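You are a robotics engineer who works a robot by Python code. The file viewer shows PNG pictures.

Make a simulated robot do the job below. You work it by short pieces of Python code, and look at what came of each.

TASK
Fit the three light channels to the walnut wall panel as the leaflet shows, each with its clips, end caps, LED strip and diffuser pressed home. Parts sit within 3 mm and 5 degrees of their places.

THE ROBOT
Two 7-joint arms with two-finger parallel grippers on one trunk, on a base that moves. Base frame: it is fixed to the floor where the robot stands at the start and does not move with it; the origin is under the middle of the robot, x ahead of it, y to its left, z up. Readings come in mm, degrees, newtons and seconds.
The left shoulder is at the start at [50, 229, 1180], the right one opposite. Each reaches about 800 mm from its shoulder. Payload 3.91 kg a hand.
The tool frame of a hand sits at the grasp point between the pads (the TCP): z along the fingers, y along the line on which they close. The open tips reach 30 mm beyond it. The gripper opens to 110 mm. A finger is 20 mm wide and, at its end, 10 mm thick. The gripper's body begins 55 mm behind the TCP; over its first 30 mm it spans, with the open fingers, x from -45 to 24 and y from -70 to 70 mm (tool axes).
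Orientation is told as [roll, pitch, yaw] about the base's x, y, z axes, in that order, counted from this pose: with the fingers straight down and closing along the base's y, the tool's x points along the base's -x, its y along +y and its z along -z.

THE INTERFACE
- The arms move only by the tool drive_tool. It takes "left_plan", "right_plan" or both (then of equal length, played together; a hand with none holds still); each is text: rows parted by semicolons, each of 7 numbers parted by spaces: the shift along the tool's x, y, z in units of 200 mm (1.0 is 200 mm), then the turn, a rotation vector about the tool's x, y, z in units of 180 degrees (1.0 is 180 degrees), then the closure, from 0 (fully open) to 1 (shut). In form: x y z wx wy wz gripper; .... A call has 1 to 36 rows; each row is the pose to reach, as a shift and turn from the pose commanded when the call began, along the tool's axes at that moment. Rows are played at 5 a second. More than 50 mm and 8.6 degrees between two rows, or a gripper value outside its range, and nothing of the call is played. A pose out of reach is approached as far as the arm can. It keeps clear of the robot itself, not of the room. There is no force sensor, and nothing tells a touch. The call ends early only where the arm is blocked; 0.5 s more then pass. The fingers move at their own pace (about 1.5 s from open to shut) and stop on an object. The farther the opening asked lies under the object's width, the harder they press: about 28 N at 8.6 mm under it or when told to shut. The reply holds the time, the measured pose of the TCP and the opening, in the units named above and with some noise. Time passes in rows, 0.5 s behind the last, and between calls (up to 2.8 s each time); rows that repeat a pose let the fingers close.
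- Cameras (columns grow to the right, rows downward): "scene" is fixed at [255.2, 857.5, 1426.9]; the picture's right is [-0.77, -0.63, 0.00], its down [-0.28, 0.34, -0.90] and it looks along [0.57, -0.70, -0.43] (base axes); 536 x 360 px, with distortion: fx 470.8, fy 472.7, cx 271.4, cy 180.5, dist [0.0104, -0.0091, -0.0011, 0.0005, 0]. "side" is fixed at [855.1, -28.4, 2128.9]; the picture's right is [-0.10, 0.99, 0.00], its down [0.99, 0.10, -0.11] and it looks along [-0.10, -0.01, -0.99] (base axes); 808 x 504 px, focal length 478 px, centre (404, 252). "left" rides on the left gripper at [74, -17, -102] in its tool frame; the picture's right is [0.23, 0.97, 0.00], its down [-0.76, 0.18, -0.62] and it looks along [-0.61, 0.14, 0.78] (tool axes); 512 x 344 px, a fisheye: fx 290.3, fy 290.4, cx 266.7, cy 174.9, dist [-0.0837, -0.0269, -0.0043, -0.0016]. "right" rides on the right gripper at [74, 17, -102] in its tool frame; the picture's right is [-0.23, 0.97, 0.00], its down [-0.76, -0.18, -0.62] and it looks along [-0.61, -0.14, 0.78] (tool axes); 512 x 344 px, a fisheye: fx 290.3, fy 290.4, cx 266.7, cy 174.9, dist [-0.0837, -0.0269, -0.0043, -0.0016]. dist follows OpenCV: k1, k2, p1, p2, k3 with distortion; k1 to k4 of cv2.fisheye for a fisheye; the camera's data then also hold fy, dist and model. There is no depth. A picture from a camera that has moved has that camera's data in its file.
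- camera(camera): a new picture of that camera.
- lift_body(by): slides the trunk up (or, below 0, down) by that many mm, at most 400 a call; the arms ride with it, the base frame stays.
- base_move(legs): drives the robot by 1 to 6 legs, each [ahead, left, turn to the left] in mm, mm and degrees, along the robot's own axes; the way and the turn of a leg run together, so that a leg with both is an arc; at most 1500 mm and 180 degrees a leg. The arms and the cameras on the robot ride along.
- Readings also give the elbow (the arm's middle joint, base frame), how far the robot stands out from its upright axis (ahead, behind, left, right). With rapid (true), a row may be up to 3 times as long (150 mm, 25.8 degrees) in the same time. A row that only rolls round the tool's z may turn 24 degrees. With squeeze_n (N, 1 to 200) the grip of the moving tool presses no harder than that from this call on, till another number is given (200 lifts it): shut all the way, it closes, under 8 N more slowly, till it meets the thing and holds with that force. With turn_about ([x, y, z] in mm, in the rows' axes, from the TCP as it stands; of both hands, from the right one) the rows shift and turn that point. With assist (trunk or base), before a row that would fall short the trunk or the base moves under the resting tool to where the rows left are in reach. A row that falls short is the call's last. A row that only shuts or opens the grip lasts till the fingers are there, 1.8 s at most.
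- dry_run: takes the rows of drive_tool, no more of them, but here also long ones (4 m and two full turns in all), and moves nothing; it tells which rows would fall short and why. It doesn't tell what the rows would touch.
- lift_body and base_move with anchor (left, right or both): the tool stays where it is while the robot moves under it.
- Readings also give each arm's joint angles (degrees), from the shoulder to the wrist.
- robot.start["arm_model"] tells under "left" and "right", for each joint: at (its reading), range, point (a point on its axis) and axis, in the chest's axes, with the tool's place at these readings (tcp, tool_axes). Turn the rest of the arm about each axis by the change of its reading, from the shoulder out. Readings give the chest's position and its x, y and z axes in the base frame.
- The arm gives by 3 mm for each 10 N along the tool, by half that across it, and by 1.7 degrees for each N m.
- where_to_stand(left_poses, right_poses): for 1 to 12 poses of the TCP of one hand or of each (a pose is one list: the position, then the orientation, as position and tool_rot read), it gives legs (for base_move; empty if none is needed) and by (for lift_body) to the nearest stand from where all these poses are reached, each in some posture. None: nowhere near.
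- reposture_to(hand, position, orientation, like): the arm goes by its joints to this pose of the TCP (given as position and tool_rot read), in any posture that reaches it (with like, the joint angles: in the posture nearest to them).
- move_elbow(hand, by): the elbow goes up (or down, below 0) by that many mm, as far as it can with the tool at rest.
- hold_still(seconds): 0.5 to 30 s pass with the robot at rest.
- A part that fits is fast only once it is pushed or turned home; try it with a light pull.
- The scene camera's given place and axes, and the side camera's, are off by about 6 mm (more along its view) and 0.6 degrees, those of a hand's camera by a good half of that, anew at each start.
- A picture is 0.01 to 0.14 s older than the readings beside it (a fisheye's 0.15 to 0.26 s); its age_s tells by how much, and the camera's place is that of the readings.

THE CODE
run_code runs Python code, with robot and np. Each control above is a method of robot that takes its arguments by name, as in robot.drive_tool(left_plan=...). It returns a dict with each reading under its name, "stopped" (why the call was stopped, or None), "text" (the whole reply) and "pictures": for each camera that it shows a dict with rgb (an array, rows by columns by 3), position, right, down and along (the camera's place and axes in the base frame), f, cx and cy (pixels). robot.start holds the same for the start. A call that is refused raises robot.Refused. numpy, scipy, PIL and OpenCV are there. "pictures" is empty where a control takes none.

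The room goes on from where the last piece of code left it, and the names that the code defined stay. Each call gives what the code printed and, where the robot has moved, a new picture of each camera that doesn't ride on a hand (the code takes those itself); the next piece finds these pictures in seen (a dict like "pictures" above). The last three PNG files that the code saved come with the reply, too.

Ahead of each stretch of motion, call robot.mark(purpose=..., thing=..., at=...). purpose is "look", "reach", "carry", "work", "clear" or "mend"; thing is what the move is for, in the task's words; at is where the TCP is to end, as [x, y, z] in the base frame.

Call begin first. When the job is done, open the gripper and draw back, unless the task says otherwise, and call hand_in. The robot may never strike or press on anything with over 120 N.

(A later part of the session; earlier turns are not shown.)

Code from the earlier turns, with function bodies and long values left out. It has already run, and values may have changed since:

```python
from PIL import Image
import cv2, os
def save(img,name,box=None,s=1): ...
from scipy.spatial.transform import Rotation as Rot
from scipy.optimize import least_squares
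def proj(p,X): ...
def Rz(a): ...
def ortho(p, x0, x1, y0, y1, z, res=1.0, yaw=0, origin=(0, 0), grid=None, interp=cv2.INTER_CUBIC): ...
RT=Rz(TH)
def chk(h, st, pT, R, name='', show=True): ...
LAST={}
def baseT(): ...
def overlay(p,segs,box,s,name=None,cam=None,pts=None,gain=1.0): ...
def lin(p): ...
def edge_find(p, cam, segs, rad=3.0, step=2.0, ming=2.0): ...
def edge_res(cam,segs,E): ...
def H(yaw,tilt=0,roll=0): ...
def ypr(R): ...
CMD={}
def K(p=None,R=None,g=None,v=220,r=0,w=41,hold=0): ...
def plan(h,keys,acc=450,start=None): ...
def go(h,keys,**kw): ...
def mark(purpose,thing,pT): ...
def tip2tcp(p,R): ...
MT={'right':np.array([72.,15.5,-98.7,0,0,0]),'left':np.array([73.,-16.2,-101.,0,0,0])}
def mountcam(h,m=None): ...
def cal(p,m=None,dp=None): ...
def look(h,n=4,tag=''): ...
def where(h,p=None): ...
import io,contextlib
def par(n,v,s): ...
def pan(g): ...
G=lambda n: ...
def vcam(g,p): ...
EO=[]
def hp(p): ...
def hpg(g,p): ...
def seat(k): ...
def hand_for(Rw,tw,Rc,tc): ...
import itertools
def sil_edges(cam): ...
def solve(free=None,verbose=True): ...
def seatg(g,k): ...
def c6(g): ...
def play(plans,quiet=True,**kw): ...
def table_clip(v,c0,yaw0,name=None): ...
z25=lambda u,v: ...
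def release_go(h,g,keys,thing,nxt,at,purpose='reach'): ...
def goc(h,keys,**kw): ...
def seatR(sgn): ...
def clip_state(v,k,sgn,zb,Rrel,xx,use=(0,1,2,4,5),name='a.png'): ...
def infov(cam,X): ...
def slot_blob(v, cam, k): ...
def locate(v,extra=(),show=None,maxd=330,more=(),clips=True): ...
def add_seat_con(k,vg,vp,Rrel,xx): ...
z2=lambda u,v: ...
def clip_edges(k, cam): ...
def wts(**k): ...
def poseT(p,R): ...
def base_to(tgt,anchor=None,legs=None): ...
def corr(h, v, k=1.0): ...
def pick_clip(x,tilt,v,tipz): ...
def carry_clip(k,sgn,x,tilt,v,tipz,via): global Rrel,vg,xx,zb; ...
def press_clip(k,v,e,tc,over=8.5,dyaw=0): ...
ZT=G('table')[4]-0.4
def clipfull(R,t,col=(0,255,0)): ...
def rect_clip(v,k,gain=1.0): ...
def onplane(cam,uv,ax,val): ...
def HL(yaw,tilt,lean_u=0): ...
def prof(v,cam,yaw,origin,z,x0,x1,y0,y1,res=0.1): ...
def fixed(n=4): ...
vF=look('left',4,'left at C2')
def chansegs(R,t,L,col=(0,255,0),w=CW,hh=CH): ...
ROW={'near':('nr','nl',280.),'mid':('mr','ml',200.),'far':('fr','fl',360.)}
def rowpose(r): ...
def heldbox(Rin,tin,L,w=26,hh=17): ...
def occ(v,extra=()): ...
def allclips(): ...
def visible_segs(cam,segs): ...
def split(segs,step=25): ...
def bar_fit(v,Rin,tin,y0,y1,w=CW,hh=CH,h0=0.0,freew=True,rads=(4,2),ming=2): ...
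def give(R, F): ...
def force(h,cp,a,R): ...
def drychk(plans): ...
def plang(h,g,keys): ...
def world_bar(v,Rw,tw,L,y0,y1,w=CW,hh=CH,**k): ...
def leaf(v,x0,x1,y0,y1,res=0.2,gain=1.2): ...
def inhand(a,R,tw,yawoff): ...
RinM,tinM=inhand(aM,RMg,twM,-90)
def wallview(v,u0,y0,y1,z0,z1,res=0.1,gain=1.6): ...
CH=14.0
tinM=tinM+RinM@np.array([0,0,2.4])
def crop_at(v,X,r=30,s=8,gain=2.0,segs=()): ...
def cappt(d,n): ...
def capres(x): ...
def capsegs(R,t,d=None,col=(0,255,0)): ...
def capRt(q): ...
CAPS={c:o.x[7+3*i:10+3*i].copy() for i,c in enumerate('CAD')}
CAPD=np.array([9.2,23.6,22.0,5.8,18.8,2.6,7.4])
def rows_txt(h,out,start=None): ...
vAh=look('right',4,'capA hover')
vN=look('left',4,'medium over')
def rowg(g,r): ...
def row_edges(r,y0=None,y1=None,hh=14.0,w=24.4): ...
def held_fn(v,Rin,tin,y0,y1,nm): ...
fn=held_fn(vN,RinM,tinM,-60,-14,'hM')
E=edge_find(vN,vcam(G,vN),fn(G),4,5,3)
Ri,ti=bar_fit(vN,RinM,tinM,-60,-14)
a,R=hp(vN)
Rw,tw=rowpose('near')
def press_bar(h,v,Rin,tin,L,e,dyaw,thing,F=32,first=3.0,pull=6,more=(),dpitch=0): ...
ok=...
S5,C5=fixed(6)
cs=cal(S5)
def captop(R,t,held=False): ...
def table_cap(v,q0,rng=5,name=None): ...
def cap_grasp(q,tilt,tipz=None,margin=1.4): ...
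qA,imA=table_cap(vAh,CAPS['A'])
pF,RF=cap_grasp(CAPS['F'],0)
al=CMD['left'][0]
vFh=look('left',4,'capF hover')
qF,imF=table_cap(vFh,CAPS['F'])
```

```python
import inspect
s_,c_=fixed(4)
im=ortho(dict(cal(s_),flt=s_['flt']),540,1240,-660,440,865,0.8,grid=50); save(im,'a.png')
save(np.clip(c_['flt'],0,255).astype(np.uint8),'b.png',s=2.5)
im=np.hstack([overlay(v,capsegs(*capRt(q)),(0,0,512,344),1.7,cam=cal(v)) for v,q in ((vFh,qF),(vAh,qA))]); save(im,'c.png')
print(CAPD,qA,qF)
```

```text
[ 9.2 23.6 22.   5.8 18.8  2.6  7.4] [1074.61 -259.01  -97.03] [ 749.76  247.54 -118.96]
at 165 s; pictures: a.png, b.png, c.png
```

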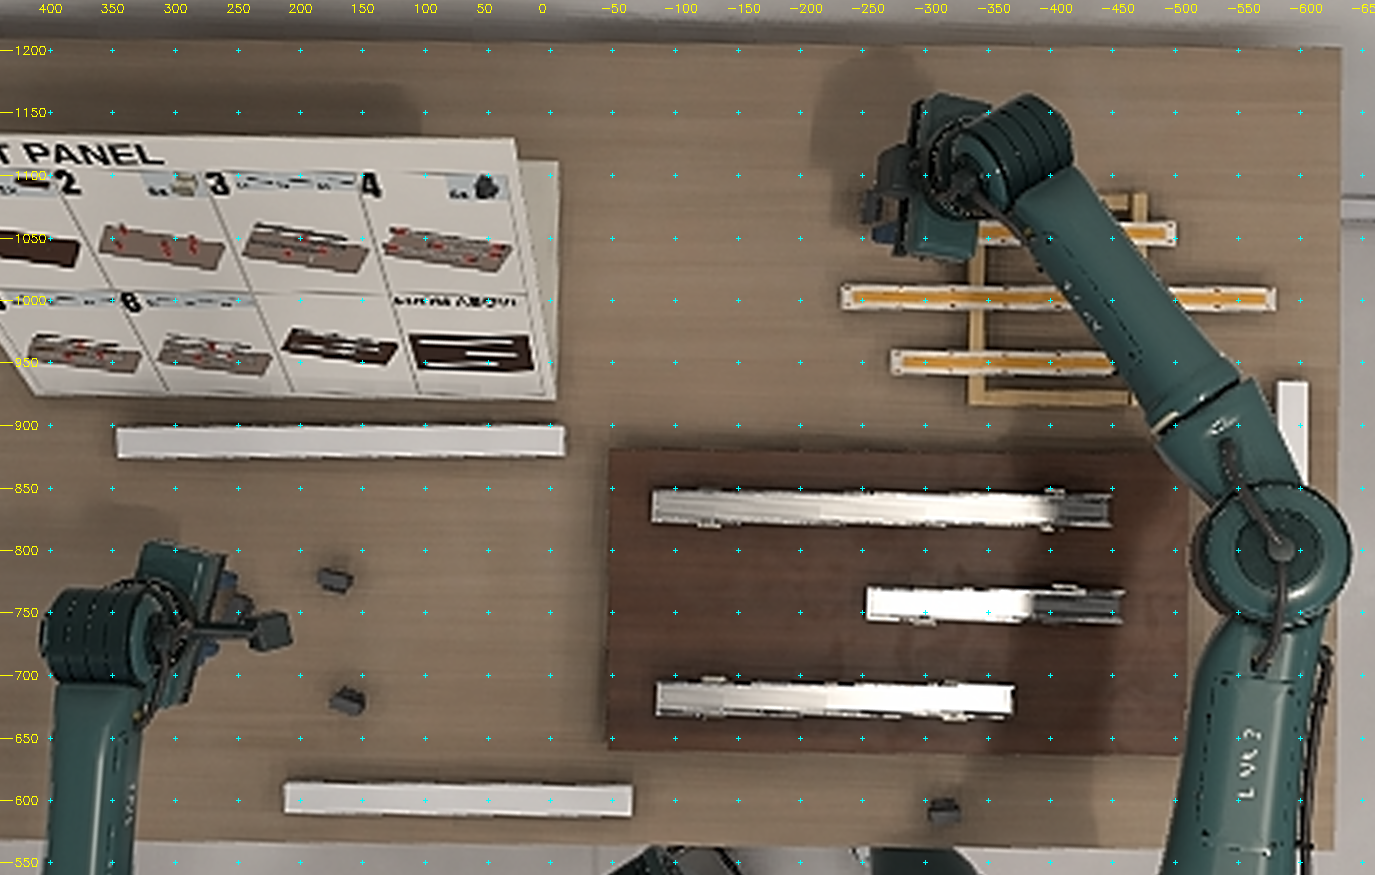

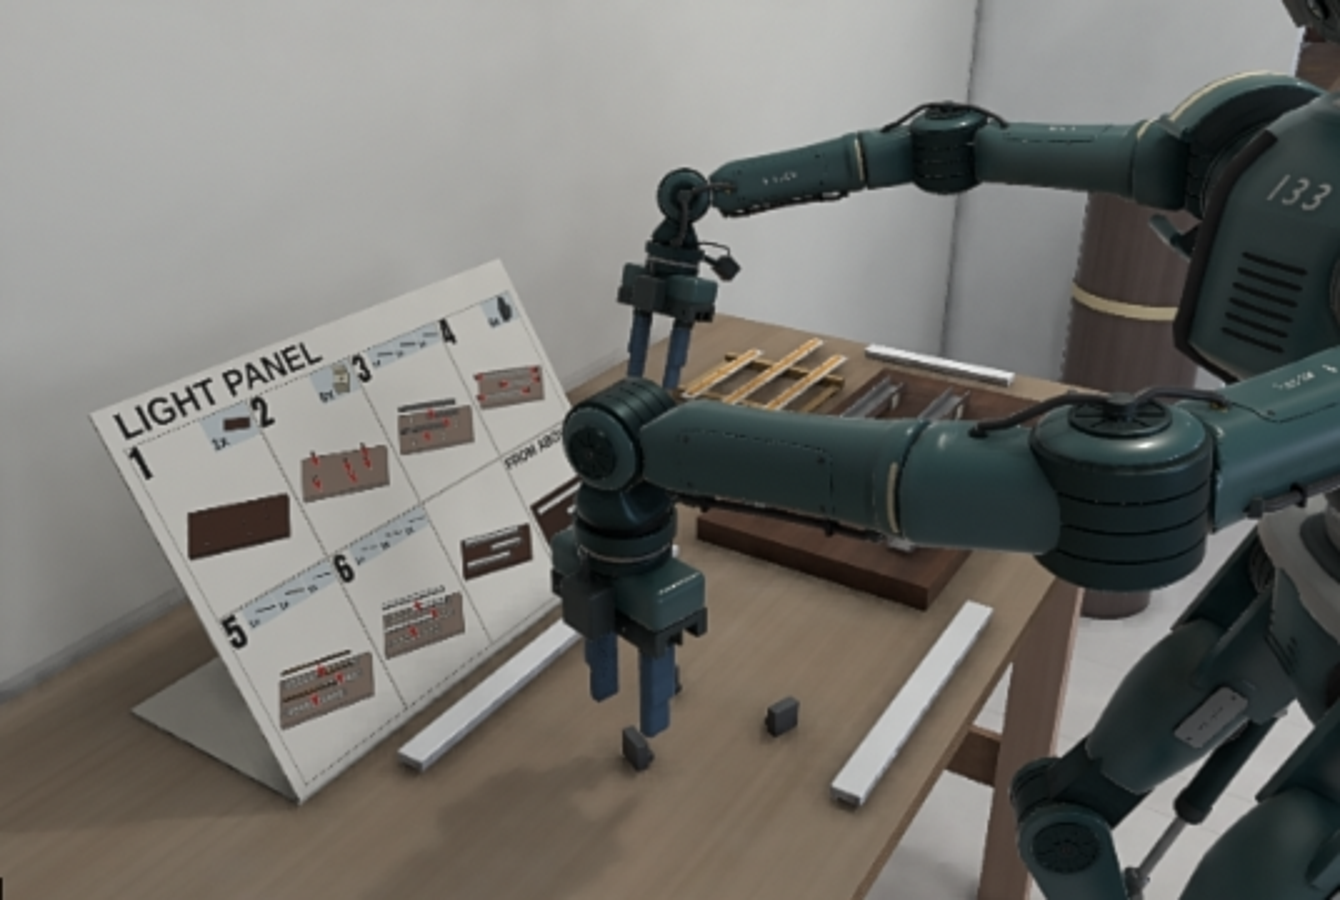

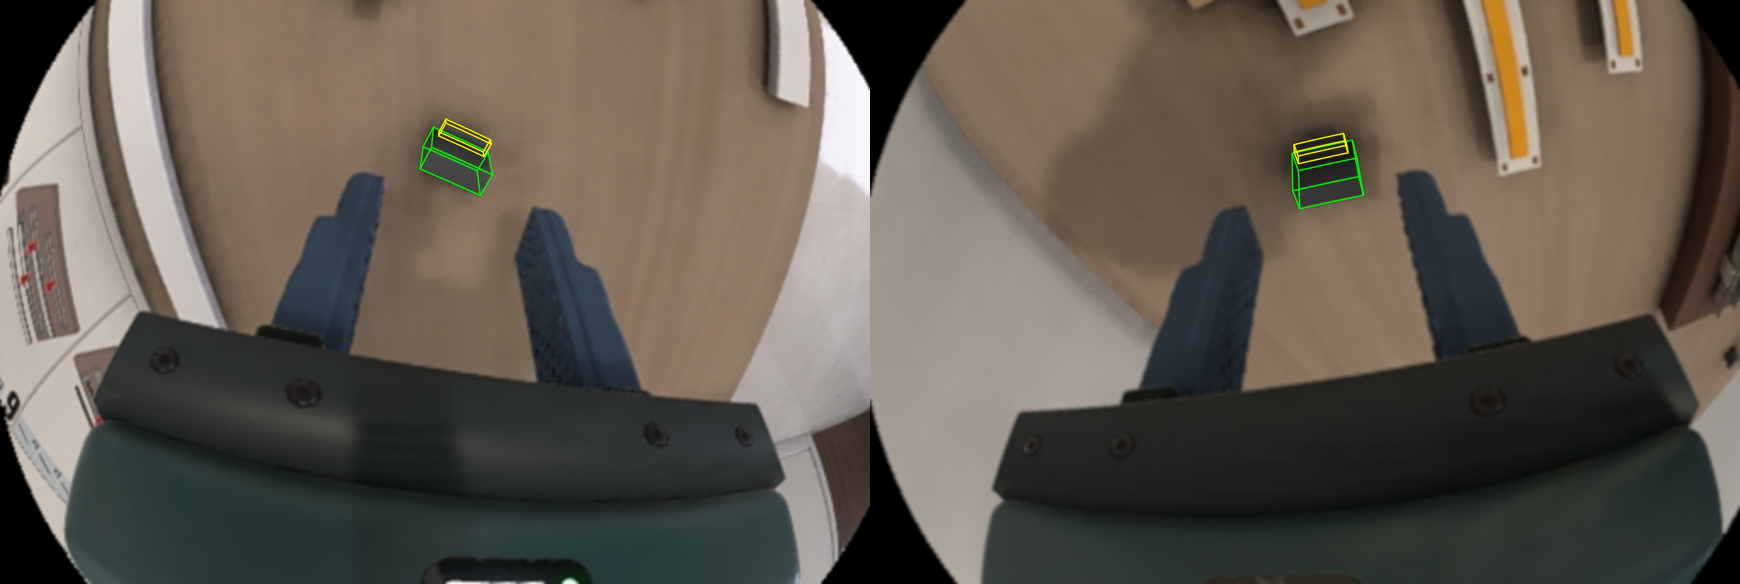

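```python
gA,RA=cap_grasp(qA,15); gF,RF=cap_grasp(qF,0)
cpA,cRA=corr('right',vAh); cpF,cRF=corr('left',vFh)
print(gA,ypr(RA),gF,ypr(RF),hp(vAh)[0],hp(vFh)[0])
pl={'right':plan('right',[K(cpA(gA-22*RA[:,2]),cRA(RA),g=38,v=70,r=8),K(cpA(gA),None,g=32,v=50)]),
    'left':plan('left',[K(cpF(gF-24*RF[:,2]),cRF(RF),g=38,v=70,r=8),K(cpF(gF),None,g=32,v=50)])}
print({h:len(o) for h,o in pl.items()}); drychk(pl)
mark('reach','end caps',gA); play(pl)
play({h:[(CMD[h][0],CMD[h][1],12.0)]*2 for h in pl})
vAg=look('right',4,'A gripped'); vFg=look('left',4,'F gripped'); where('right',vAg); where('left',vFg)
ims=[crop_at(v,[q[0],q[1],ZT+11],r=60,s=6,gain=1.5,segs=capsegs(*capRt(q))) for v,q in ((vFg,qF),(vAg,qA))]; save(np.hstack(ims),'a.png')
ims=[crop_at(v,[q[0],q[1],ZT+11],r=60,s=6,gain=2.0) for v,q in ((vFg,qF),(vAg,qA))]; save(np.hstack(ims),'b.png')
```

```text
[1075.39 -252.66  884.41] [82.97 15.   -0.  ] [755.28 257.51 882.84] [61.04 -0.    0.  ] [1071.58 -274.    924.37] [753.83 258.05 926.69]
{'right': 5, 'left': 5}
right at [1075.86 -252.97  884.3 ] [82.91 15.07  0.12] | minus cmd [-0.55  1.06 -0.39] [-0.12  0.07 -0.31] gap 23.1 q [ 81.  35. -98.  38. -71.  67. 124.] elbow [ 810. -435. 1139.] chest z 1184.0 t 167.2
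left at [755.63 258.29 882.39] [61.12 -0.06  0.11] | minus cmd [-0.27  0.33 -1.6 ] [ 0.    0.25 -0.01] gap 22.9 q [  79.   30.  -92.   58.  -94.   79. -119.] elbow [ 462.  239. 1133.] chest z 1184.0 t 167.2
F gripped box (np.int64(211), np.int64(58), np.int64(331), np.int64(178)) cam [735. 185. 985.]
A gripped box (np.int64(204), np.int64(55), np.int64(324), np.int64(175)) cam [1048. -346.  963.]
F gripped box (np.int64(211), np.int64(58), np.int64(331), np.int64(178)) cam [735. 185. 985.]
A gripped box (np.int64(204), np.int64(55), np.int64(324), np.int64(175)) cam [1048. -346.  963.]
at 167 s; pictures: scene, side, a.png, b.png
```

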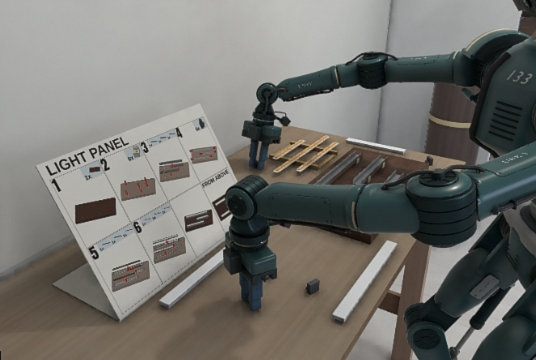

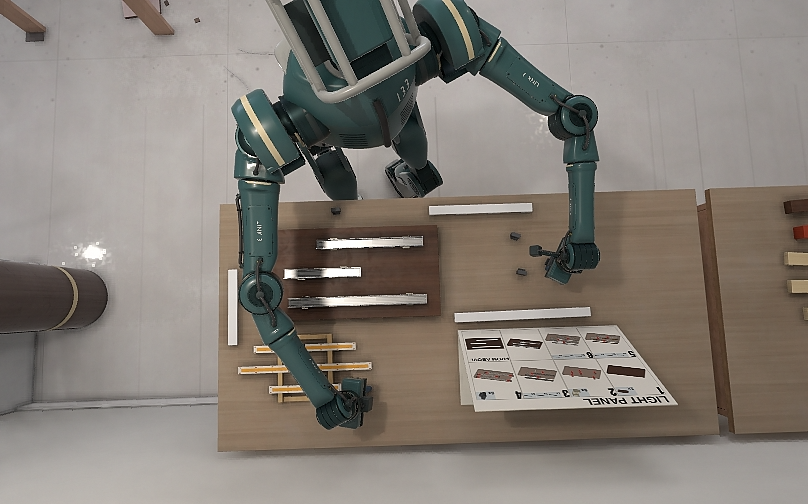

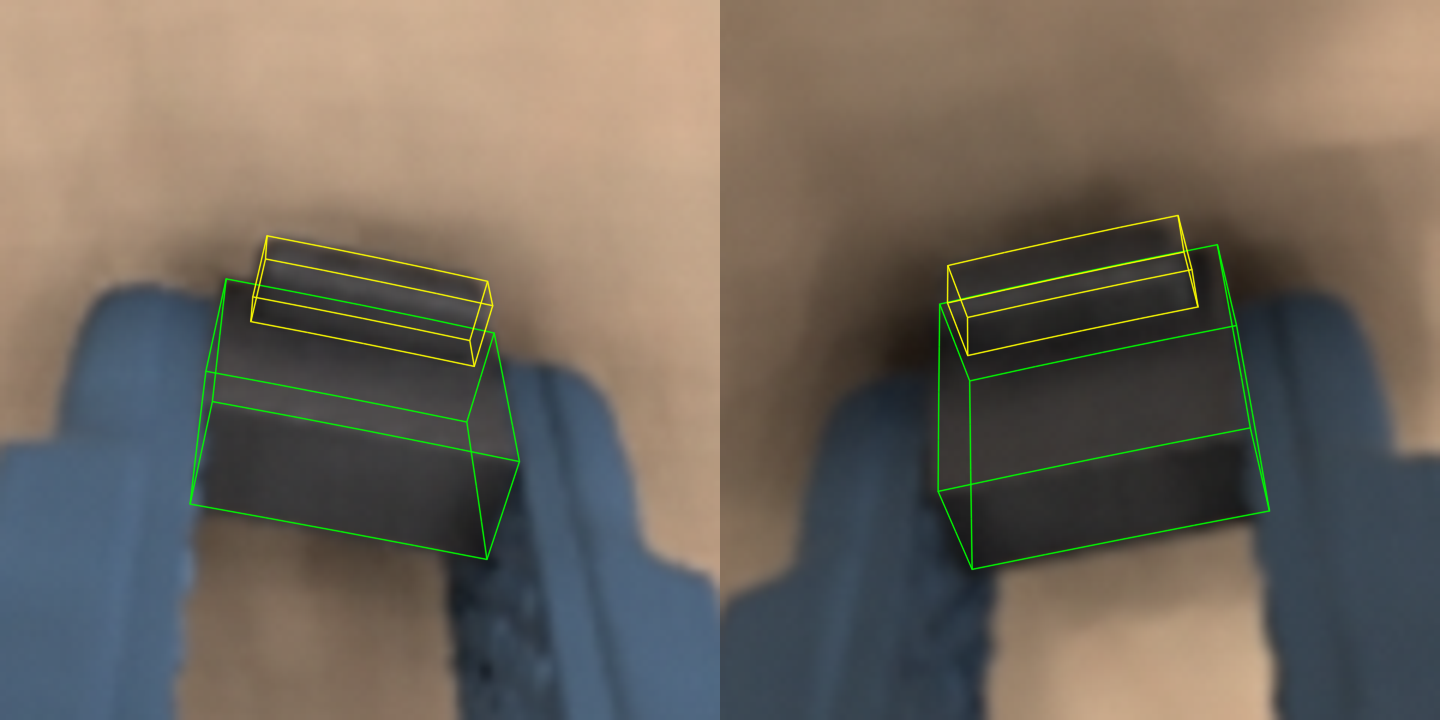

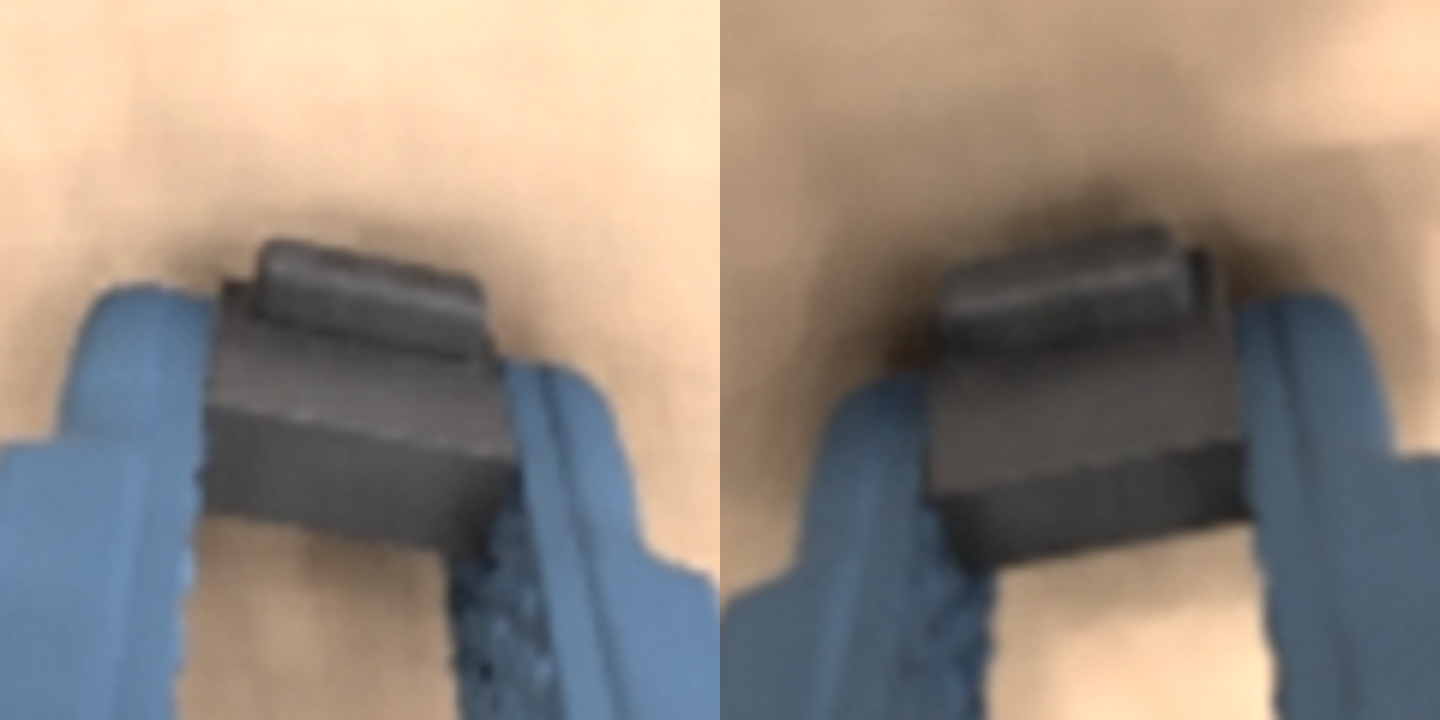

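```python
CAPD=np.array([9.5,23.8,22,5.8,18.8,2.6,7.4])
def cap_inhand(v,q,zsig=0.35,show=True):
    h=v['hand']; a,R=hp(v); cam=mountcam(h)
    Rc0,tc0=inhand(a,R,capRt(q)[1],0); 
    Rw=Rz(np.radians(ypr(R)[0]+180)); t=Rw.T@(capRt(q)[1]-a); t[1]=0; Rc0=R.T@Rw; tc0=Rc0@t
    ps=lambda x:(Rc0@Rot.from_euler('y',x[2],degrees=True).as_matrix(),tc0+Rc0@np.array([x[0],0,x[1]]))
    x=np.zeros(3)
    for rad in (3,2):
        E=edge_find(v,cam,captop(*ps(x),held=True),rad,1.5,1.0)
        x=least_squares(lambda x:np.r_[edge_res(cam,captop(*ps(x),held=True),E)/0.3/np.sqrt(len(E)/4),x[0]/2,x[1]/zsig,x[2]/0.3],x,loss='soft_l1').x
    r=edge_res(cam,captop(*ps(x),held=True),E); Rc,tc=ps(x)
    print(h,'cap in hand: dx,dz,dp',x,'res',[round(float(np.mean([a_ for a_,e in zip(r,E) if e[0]==i] or [np.nan])),2) for i in range(2)],'t (cap axes, from TCP)',Rc.T@tc)
    c=np.round(proj(cam,tc+Rc@[0,0,11])[0]).astype(int)
    return Rc,tc,overlay(v,capsegs(Rc,tc),(c[0]-50,c[1]-50,c[0]+50,c[1]+50),7,cam=cam,gain=2.0)
RcA,tcA,i1=cap_inhand(vAg,qA); RcF,tcF,i2=cap_inhand(vFg,qF); save(np.hstack([i2,i1]),'a.png')
def capseat(r,h):
    R,t=rowpose(r); L=ROW[r][2]; s=-1 if h=='right' else 1
    return R@Rz(-s*np.pi/2),t+R@np.array([0,s*L/2,0])
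print(ROW)
def cap_target(r,h,Rc,tc,dx=0,dy=0,dz=0):
    Rw,tw=capseat(r,h); return hand_for(Rw,tw+Rw@np.array([dx,dy,dz]),Rc,tc)
st=(*baseT(),LAST['chest position'][2])
for h,Rc,tc in (('right',RcA,tcA),('left',RcF,tcF)):
    p,R=cap_target('far',h,Rc,tc); print(h,p,ypr(R)); chk(h,st,p,RT@R,h)
```

```text
right cap in hand: dx,dz,dp [-0.7  -0.01 -0.05] res [0.08, -0.09] t (cap axes, from TCP) [  5.43   0.   -33.88]
left cap in hand: dx,dz,dp [-0.3  -0.02 -0.03] res [0.07, -0.05] t (cap axes, from TCP) [ 11.93  -0.   -31.98]
{'near': ('nr', 'nl', 280.0), 'mid': ('mr', 'ml', 200.0), 'far': ('fr', 'fl', 360.0)}
right [ 831.49 -447.31  912.94] [-90.59  15.12   0.12]
right d=341 psi -140 155 20 q@ 90 [  38.   80.  -51.  120. -109.   97.  -24.] elbowT [ 691. -660. 1138.]
left [835.39 -69.97 911.04] [89.41 -0.03  0.11]
left d=558 psi 20 145 26 q@ 90 [ 82.  -6. -95.  56. -94.  83. -56.] elbowT [ 580.   83. 1142.]
at 167 s; pictures: a.png
```

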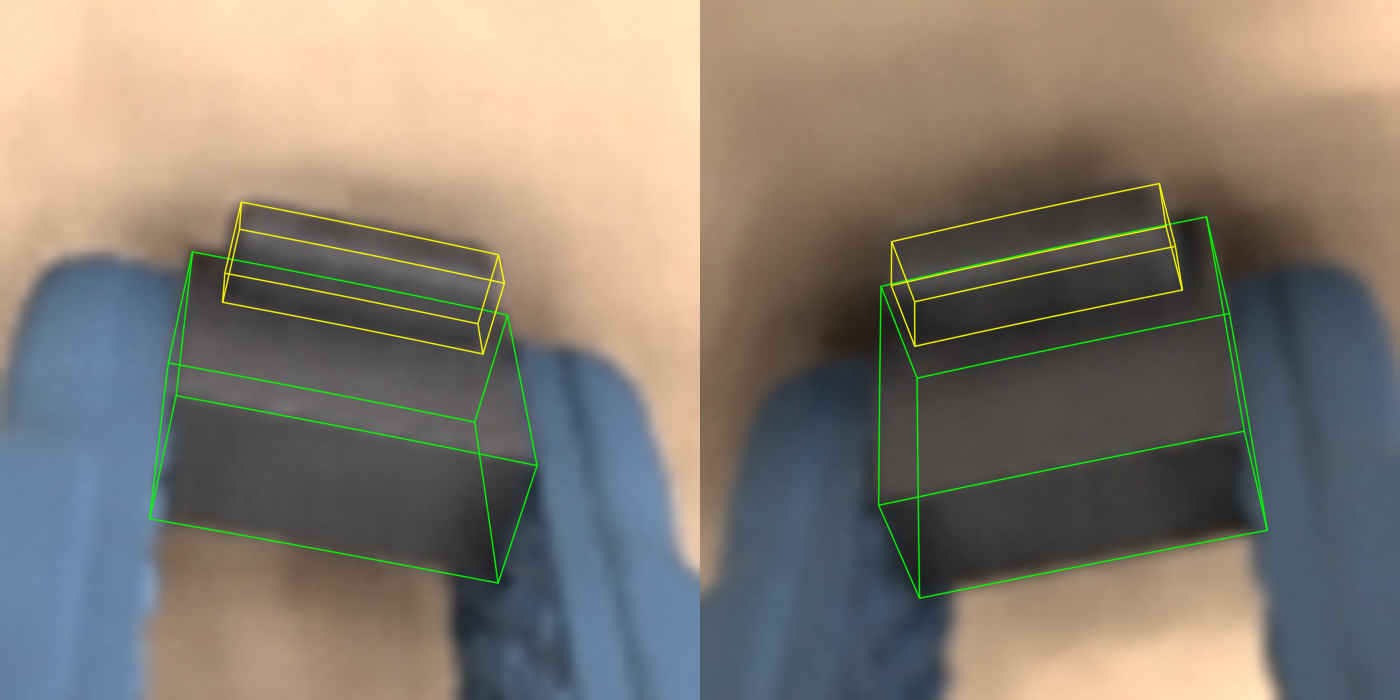

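```python
pR,RR=cap_target('far','right',RcA,tcA,dx=-12,dz=1.2); pL,RL=cap_target('far','left',RcF,tcF,dx=-12,dz=1.2)
c0=CMD['right'][0]; l0=CMD['left'][0]
kr=[K(c0+[-2,-4,45],H(92,15),r=25,v=200,w=100),K([990,-340,965],H(170,12),r=60,w=41),K(pR+[8,-14,35],H(262,15),r=22),K(pR,RR,v=110,hold=2)]
kl=[K(l0+[0,-3,55],H(64,0),r=30,v=150),K(pL+[-4,25,38],RL,r=30,v=150),K(pL,RL,v=90,hold=2)]
kr[0]['w']=41
pl={'right':plan('right',kr),'left':plan('left',kl)}; print({h:len(o) for h,o in pl.items()})
def stretch(h,o,n):
    # resample a plan to n rows (same path, slower)
    P=[(CMD[h][0],CMD[h][1],o[0][2])]+list(o); out=[]
    for t in np.arange(1,n+1)/n*len(o):
        i=min(int(t),len(o)-1); f=t-i; a,b=P[i],P[i+1]
        out.append((a[0]+f*(b[0]-a[0]),a[1]@Rot.from_rotvec(Rot.from_matrix(a[1].T@b[1]).as_rotvec()*f).as_matrix(),a[2]+f*(b[2]-a[2])))
    return out
def both(keys,hold=2,gaps={}):
    pl={h:(plang(h,gaps[h],k) if h in gaps else plan(h,k)) for h,k in keys.items()}; n=max(len(o) for o in pl.values())
    pl={h:stretch(h,o,n) for h,o in pl.items()}
    return {h:o+[o[-1]]*hold for h,o in pl.items()}
kr[-1]['hold']=0; kl[-1]['hold']=0
pl=both({'right':kr,'left':kl}); print({h:len(o) for h,o in pl.items()}); drychk(pl)
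mark('carry','end caps',pR); play(pl)
vR=look('right',4,'A before'); vL=look('left',4,'F before'); where('right',vR); where('left',vL)
ims=[overlay(v,chansegs(*rowpose('far'),360)+capsegs(hp(v)[1]@Rc,hp(v)[0]+hp(v)[1]@tc),(0,0,512,344),1.7,cam=cal(v),gain=1.3) for v,Rc,tc in ((vL,RcF,tcF),(vR,RcA,tcA))]; save(np.hstack(ims),'a.png')
ims=[crop_at(v,capseat('far',v['hand'])[1]+[0,0,5],r=55,s=7,gain=1.5) for v in (vL,vR)]; save(np.hstack(ims),'b.png')
```

```text
{'right': 27, 'left': 17}
{'right': 27, 'left': 27}
right at [ 830.88 -459.48  915.02] [-90.77  15.1    0.23] | minus cmd [-0.48 -0.17  0.88] [ 0.02 -0.11 -0.15] gap 23.1 q [  88.   84. -105.  120. -105.   89.  -23.] elbow [ 692. -667. 1176.] chest z 1184.1 t 172.8
left at [833.49 -58.38 911.41] [89.53 -0.09  0.17] | minus cmd [-2.02 -0.41 -0.83] [-0.06  0.06  0.13] gap 22.9 q [ 81.  -4. -93.  57. -96.  84. -56.] elbow [ 574.   94. 1136.] chest z 1184.1 t 172.8
F before box (np.int64(217), np.int64(37), np.int64(327), np.int64(147)) cam [ 851. -133. 1014.]
A before box (np.int64(202), np.int64(31), np.int64(312), np.int64(141)) cam [ 848. -364.  994.]
at 173 s; pictures: scene, side, a.png, b.png
```

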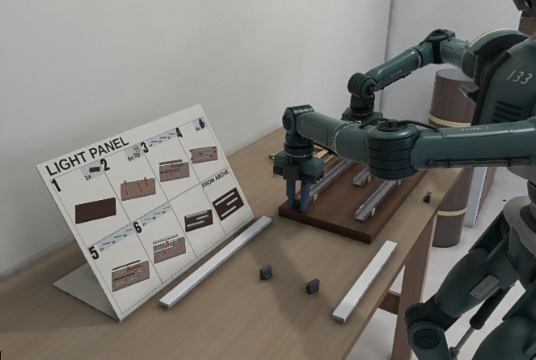

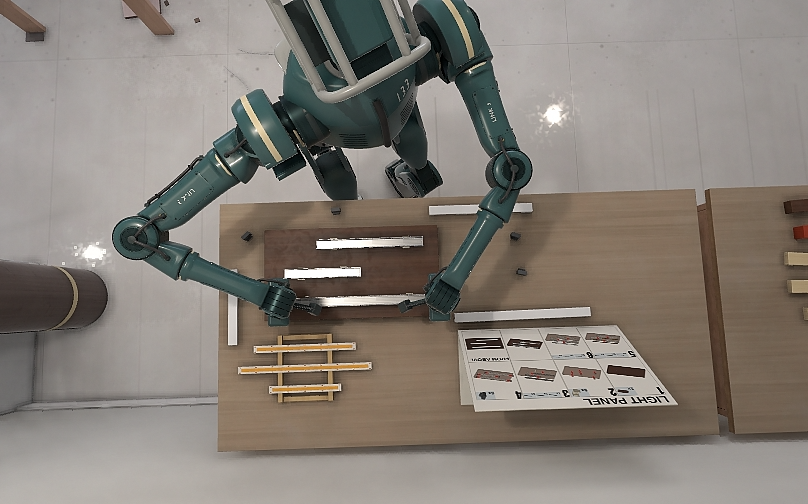

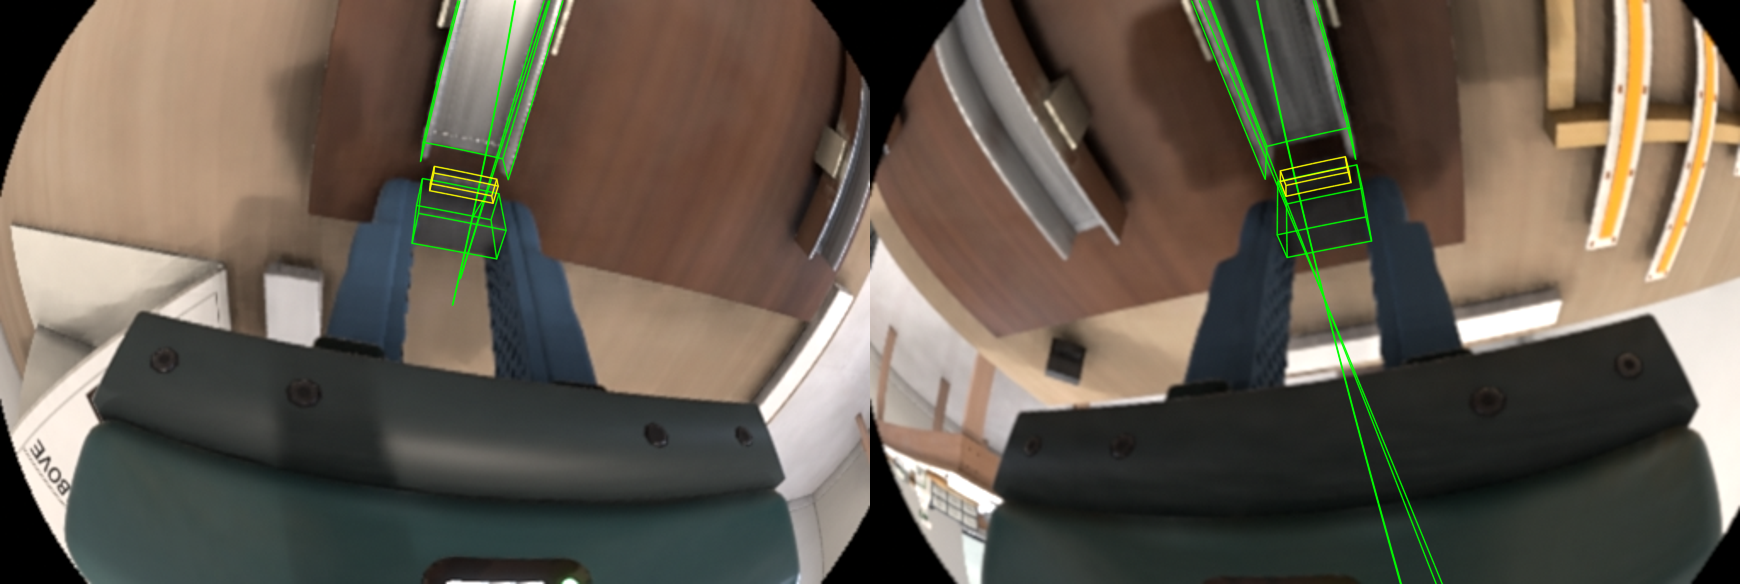

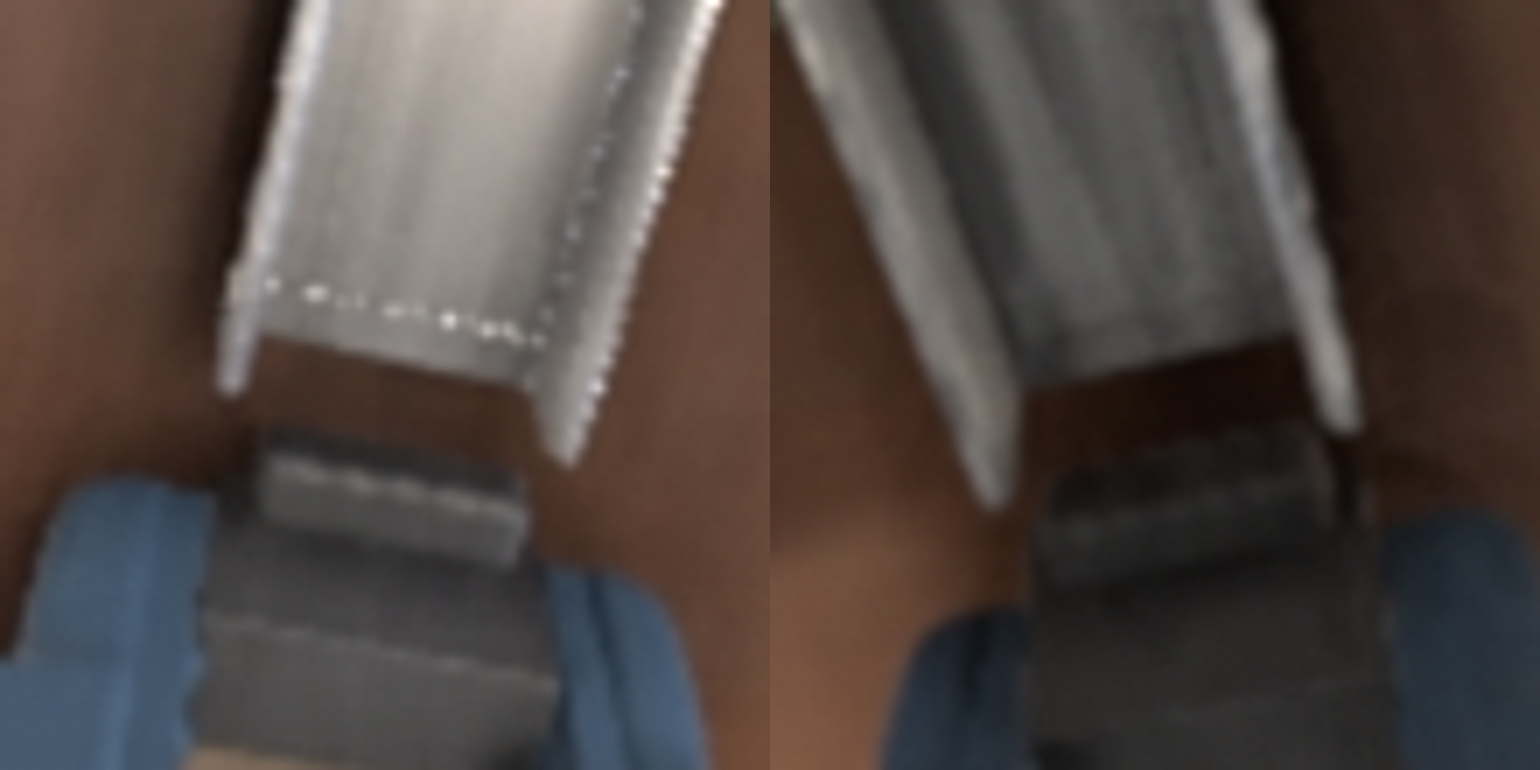

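```python
def capbox(Rc,tc): return [([-11,-13,-0.5],[7,13,23],Rc,tc)]
def end_edges(r,h,d0=2,d1=62):
    L=ROW[r][2]; return row_edges(r,-L/2+d0,-L/2+d1) if h=='right' else row_edges(r,L/2-d1,L/2-d0)
def cap_off(v,r,Rc,tc,endfit=True,img=True,loc=True):
    h=v['hand']
    if loc: a,R=locate(v,capbox(Rc,tc),clips=False,more=[end_edges(r,h,3,34),end_edges(r,h,57,min(130,ROW[r][2]-57))])
    a,R=hp(v); Rw,tw=capseat(r,h); cam=vcam(G,v); dend=0
    if endfit:
        sg=lambda d:[(tw+Rw@[d,-8,0.7],tw+Rw@[d,8,0.7])]
        E=edge_find(v,cam,sg(0),5,1.5,2); dend=least_squares(lambda x:edge_res(cam,sg(x[0]),E),[0.],loss='soft_l1',f_scale=0.3).x[0]
    e=Rw.T@(a+R@tc-tw); ang=np.degrees(Rot.from_matrix(Rw.T@R@Rc).as_rotvec())
    print(h,'cap minus seat (along,side,up)',e,'angles',ang,'channel end at',round(dend,2))
    im=None
    if img:
        P=lambda *p:tw+Rw@np.array(p,float); segs=[(P(dend,s*12.2,14),P(dend+60,s*12.2,14)) for s in(1,-1)]+[(P(dend,s*12.2,14),P(dend,s*12.2,0)) for s in(1,-1)]+[(P(dend,-12,0.7),P(dend,12,0.7))]
        with contextlib.redirect_stdout(io.StringIO()): im=crop_at(v,tw+[0,0,7],r=55,s=7,gain=1.5,segs=segs+capsegs(R@Rc,a+R@tc,col=(0,255,255)))
    return e,dend,im
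eL,dL,i1=cap_off(vL,'far',RcF,tcF); eR,dR,i2=cap_off(vR,'far',RcA,tcA); save(np.hstack([i1,i2]),'a.png')
print(vL['dp'],vR['dp'])
```

```text
dp43 [-0.07  0.85  0.26  0.01  0.03 -0.01] +- [0.11 0.27 0.35 0.06 0.06 0.06]
  pts [] edges [(6, -0.32, 0.31), (5, -0.46, 1.05), (22, 0.08, 0.13), (16, 0.12, 0.35)]
left cap minus seat (along,side,up) [-12.39  -2.12   0.64] angles [-0.09 -0.06  0.11] channel end at -0.64
dp44 [-0.37 -0.68  0.63 -0.01  0.04  0.  ] +- [0.09 0.33 0.22 0.06 0.05 0.06]
  pts [] edges [(21, -0.08, 0.15), (16, -0.12, 0.07), (19, -0.11, 0.27), (14, 0.09, 0.41)]
right cap minus seat (along,side,up) [-12.86   0.79   2.71] angles [-0.07 -0.   -0.15] channel end at -1.97
[-0.07  0.85  0.26  0.01  0.03 -0.01] [-0.37 -0.68  0.63 -0.01  0.04  0.  ]
at 173 s; pictures: a.png
```

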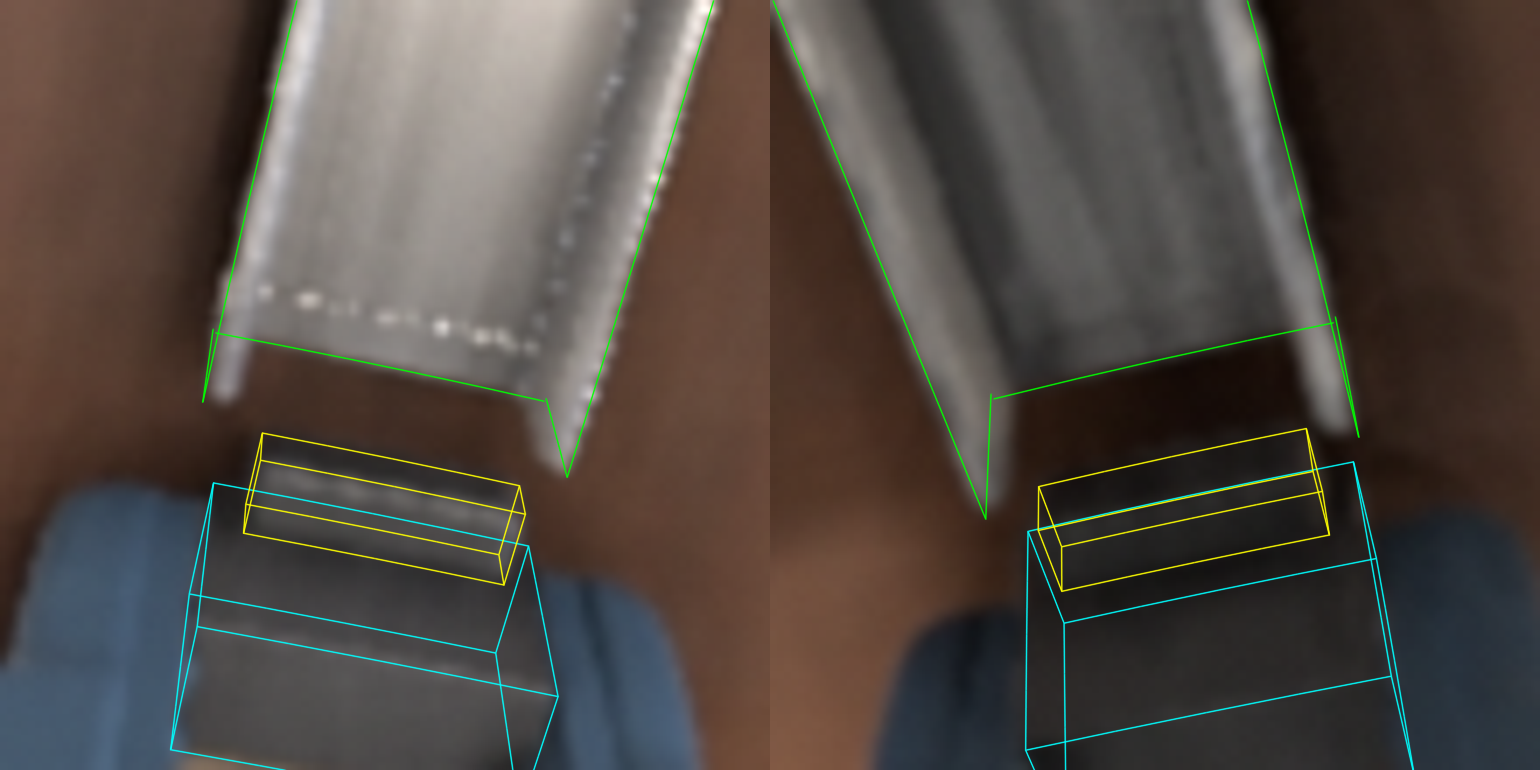

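```python
def loaded(p,R,F,r):
    # command for the true pose p,R while the hand pushes with F at r from the TCP
    tau=np.cross(np.asarray(r,float)/1000,F); return p+give(R,F),Rot.from_rotvec(np.radians(1.7*tau)).as_matrix()@R
def cap_push(r,job,F=27,dz=0.3,thing='end caps'):
    keys={}; info={}
    for h,(v,Rc,tc,e,dend) in job.items():
        cp,cR=corr(h,v); Rw,tw=capseat(r,h)
        p1,R=cap_target(r,h,Rc,tc,dx=dend-6.8,dz=dz+0.2); p2,_=cap_target(r,h,Rc,tc,dx=dend,dz=dz)
        p3,R3=loaded(p2,R,F*Rw[:,0],R@(tc+Rc@[0,0,6]))
        keys[h]=[K(cp(p1),cR(R),v=18,r=1.0),K(cp(p2),None,v=18,r=0.5),K(cp(p3),cR(R3),v=15)]; info[h]=(cp,cR,p2,R,Rw)
    pl=both(keys,hold=2); drychk(pl); mark('work',thing,list(info.values())[0][2]); play(pl)
    out={}; ims=[]
    for h,(v,Rc,tc,e,dend) in job.items():
        vp=look(h,4,'cap pushed'); e2,_,im=cap_off(vp,r,Rc,tc,endfit=False); cp,cR,p2,R,Rw=info[h]
        print('   along minus end',round(e2[0]-dend,2),'force',Rw.T@force(h,cp,*hp(vp)),'gap',vp['gap']); out[h]=(vp,e2,cp,cR)
        with contextlib.redirect_stdout(io.StringIO()): ims.append(np.vstack([im,crop_at(vp,capseat(r,h)[1]+[0,0,7],r=55,s=7,gain=1.8)]))
    save(np.hstack(ims),'a.png'); return out
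job={'left':(vL,RcF,tcF,eL,-0.5),'right':(vR,RcA,tcA,eR,-1.4)}
o1=cap_push('far',job)
```

```text
dp45 [-0.52  0.39 -0.07  0.01 -0.    0.  ] +- [0.13 0.33 0.42 0.06 0.06 0.06]
  pts [] edges [(5, -0.19, 0.17), (22, 0.03, 0.19), (10, 0.02, 0.38)]
left cap minus seat (along,side,up) [-0.35 -0.06  1.91] angles [-0.02 -0.14 -0.01] channel end at 0
   along minus end 0.15 force [26.49  0.29 -5.24] gap 22.9
dp46 [-0.31 -0.93 -0.26 -0.02  0.01 -0.  ] +- [0.1  0.36 0.22 0.06 0.05 0.06]
  pts [] edges [(25, -0.14, 0.21), (17, 0.06, 0.05), (17, -0.17, 0.41), (9, 0.23, 0.49)]
right cap minus seat (along,side,up) [-1.   -0.02  1.04] angles [-0.05  0.09 -0.09] channel end at 0
   along minus end 0.4 force [24.67 -0.1  -2.3 ] gap 23.1
at 174 s; pictures: scene, side, a.png
```

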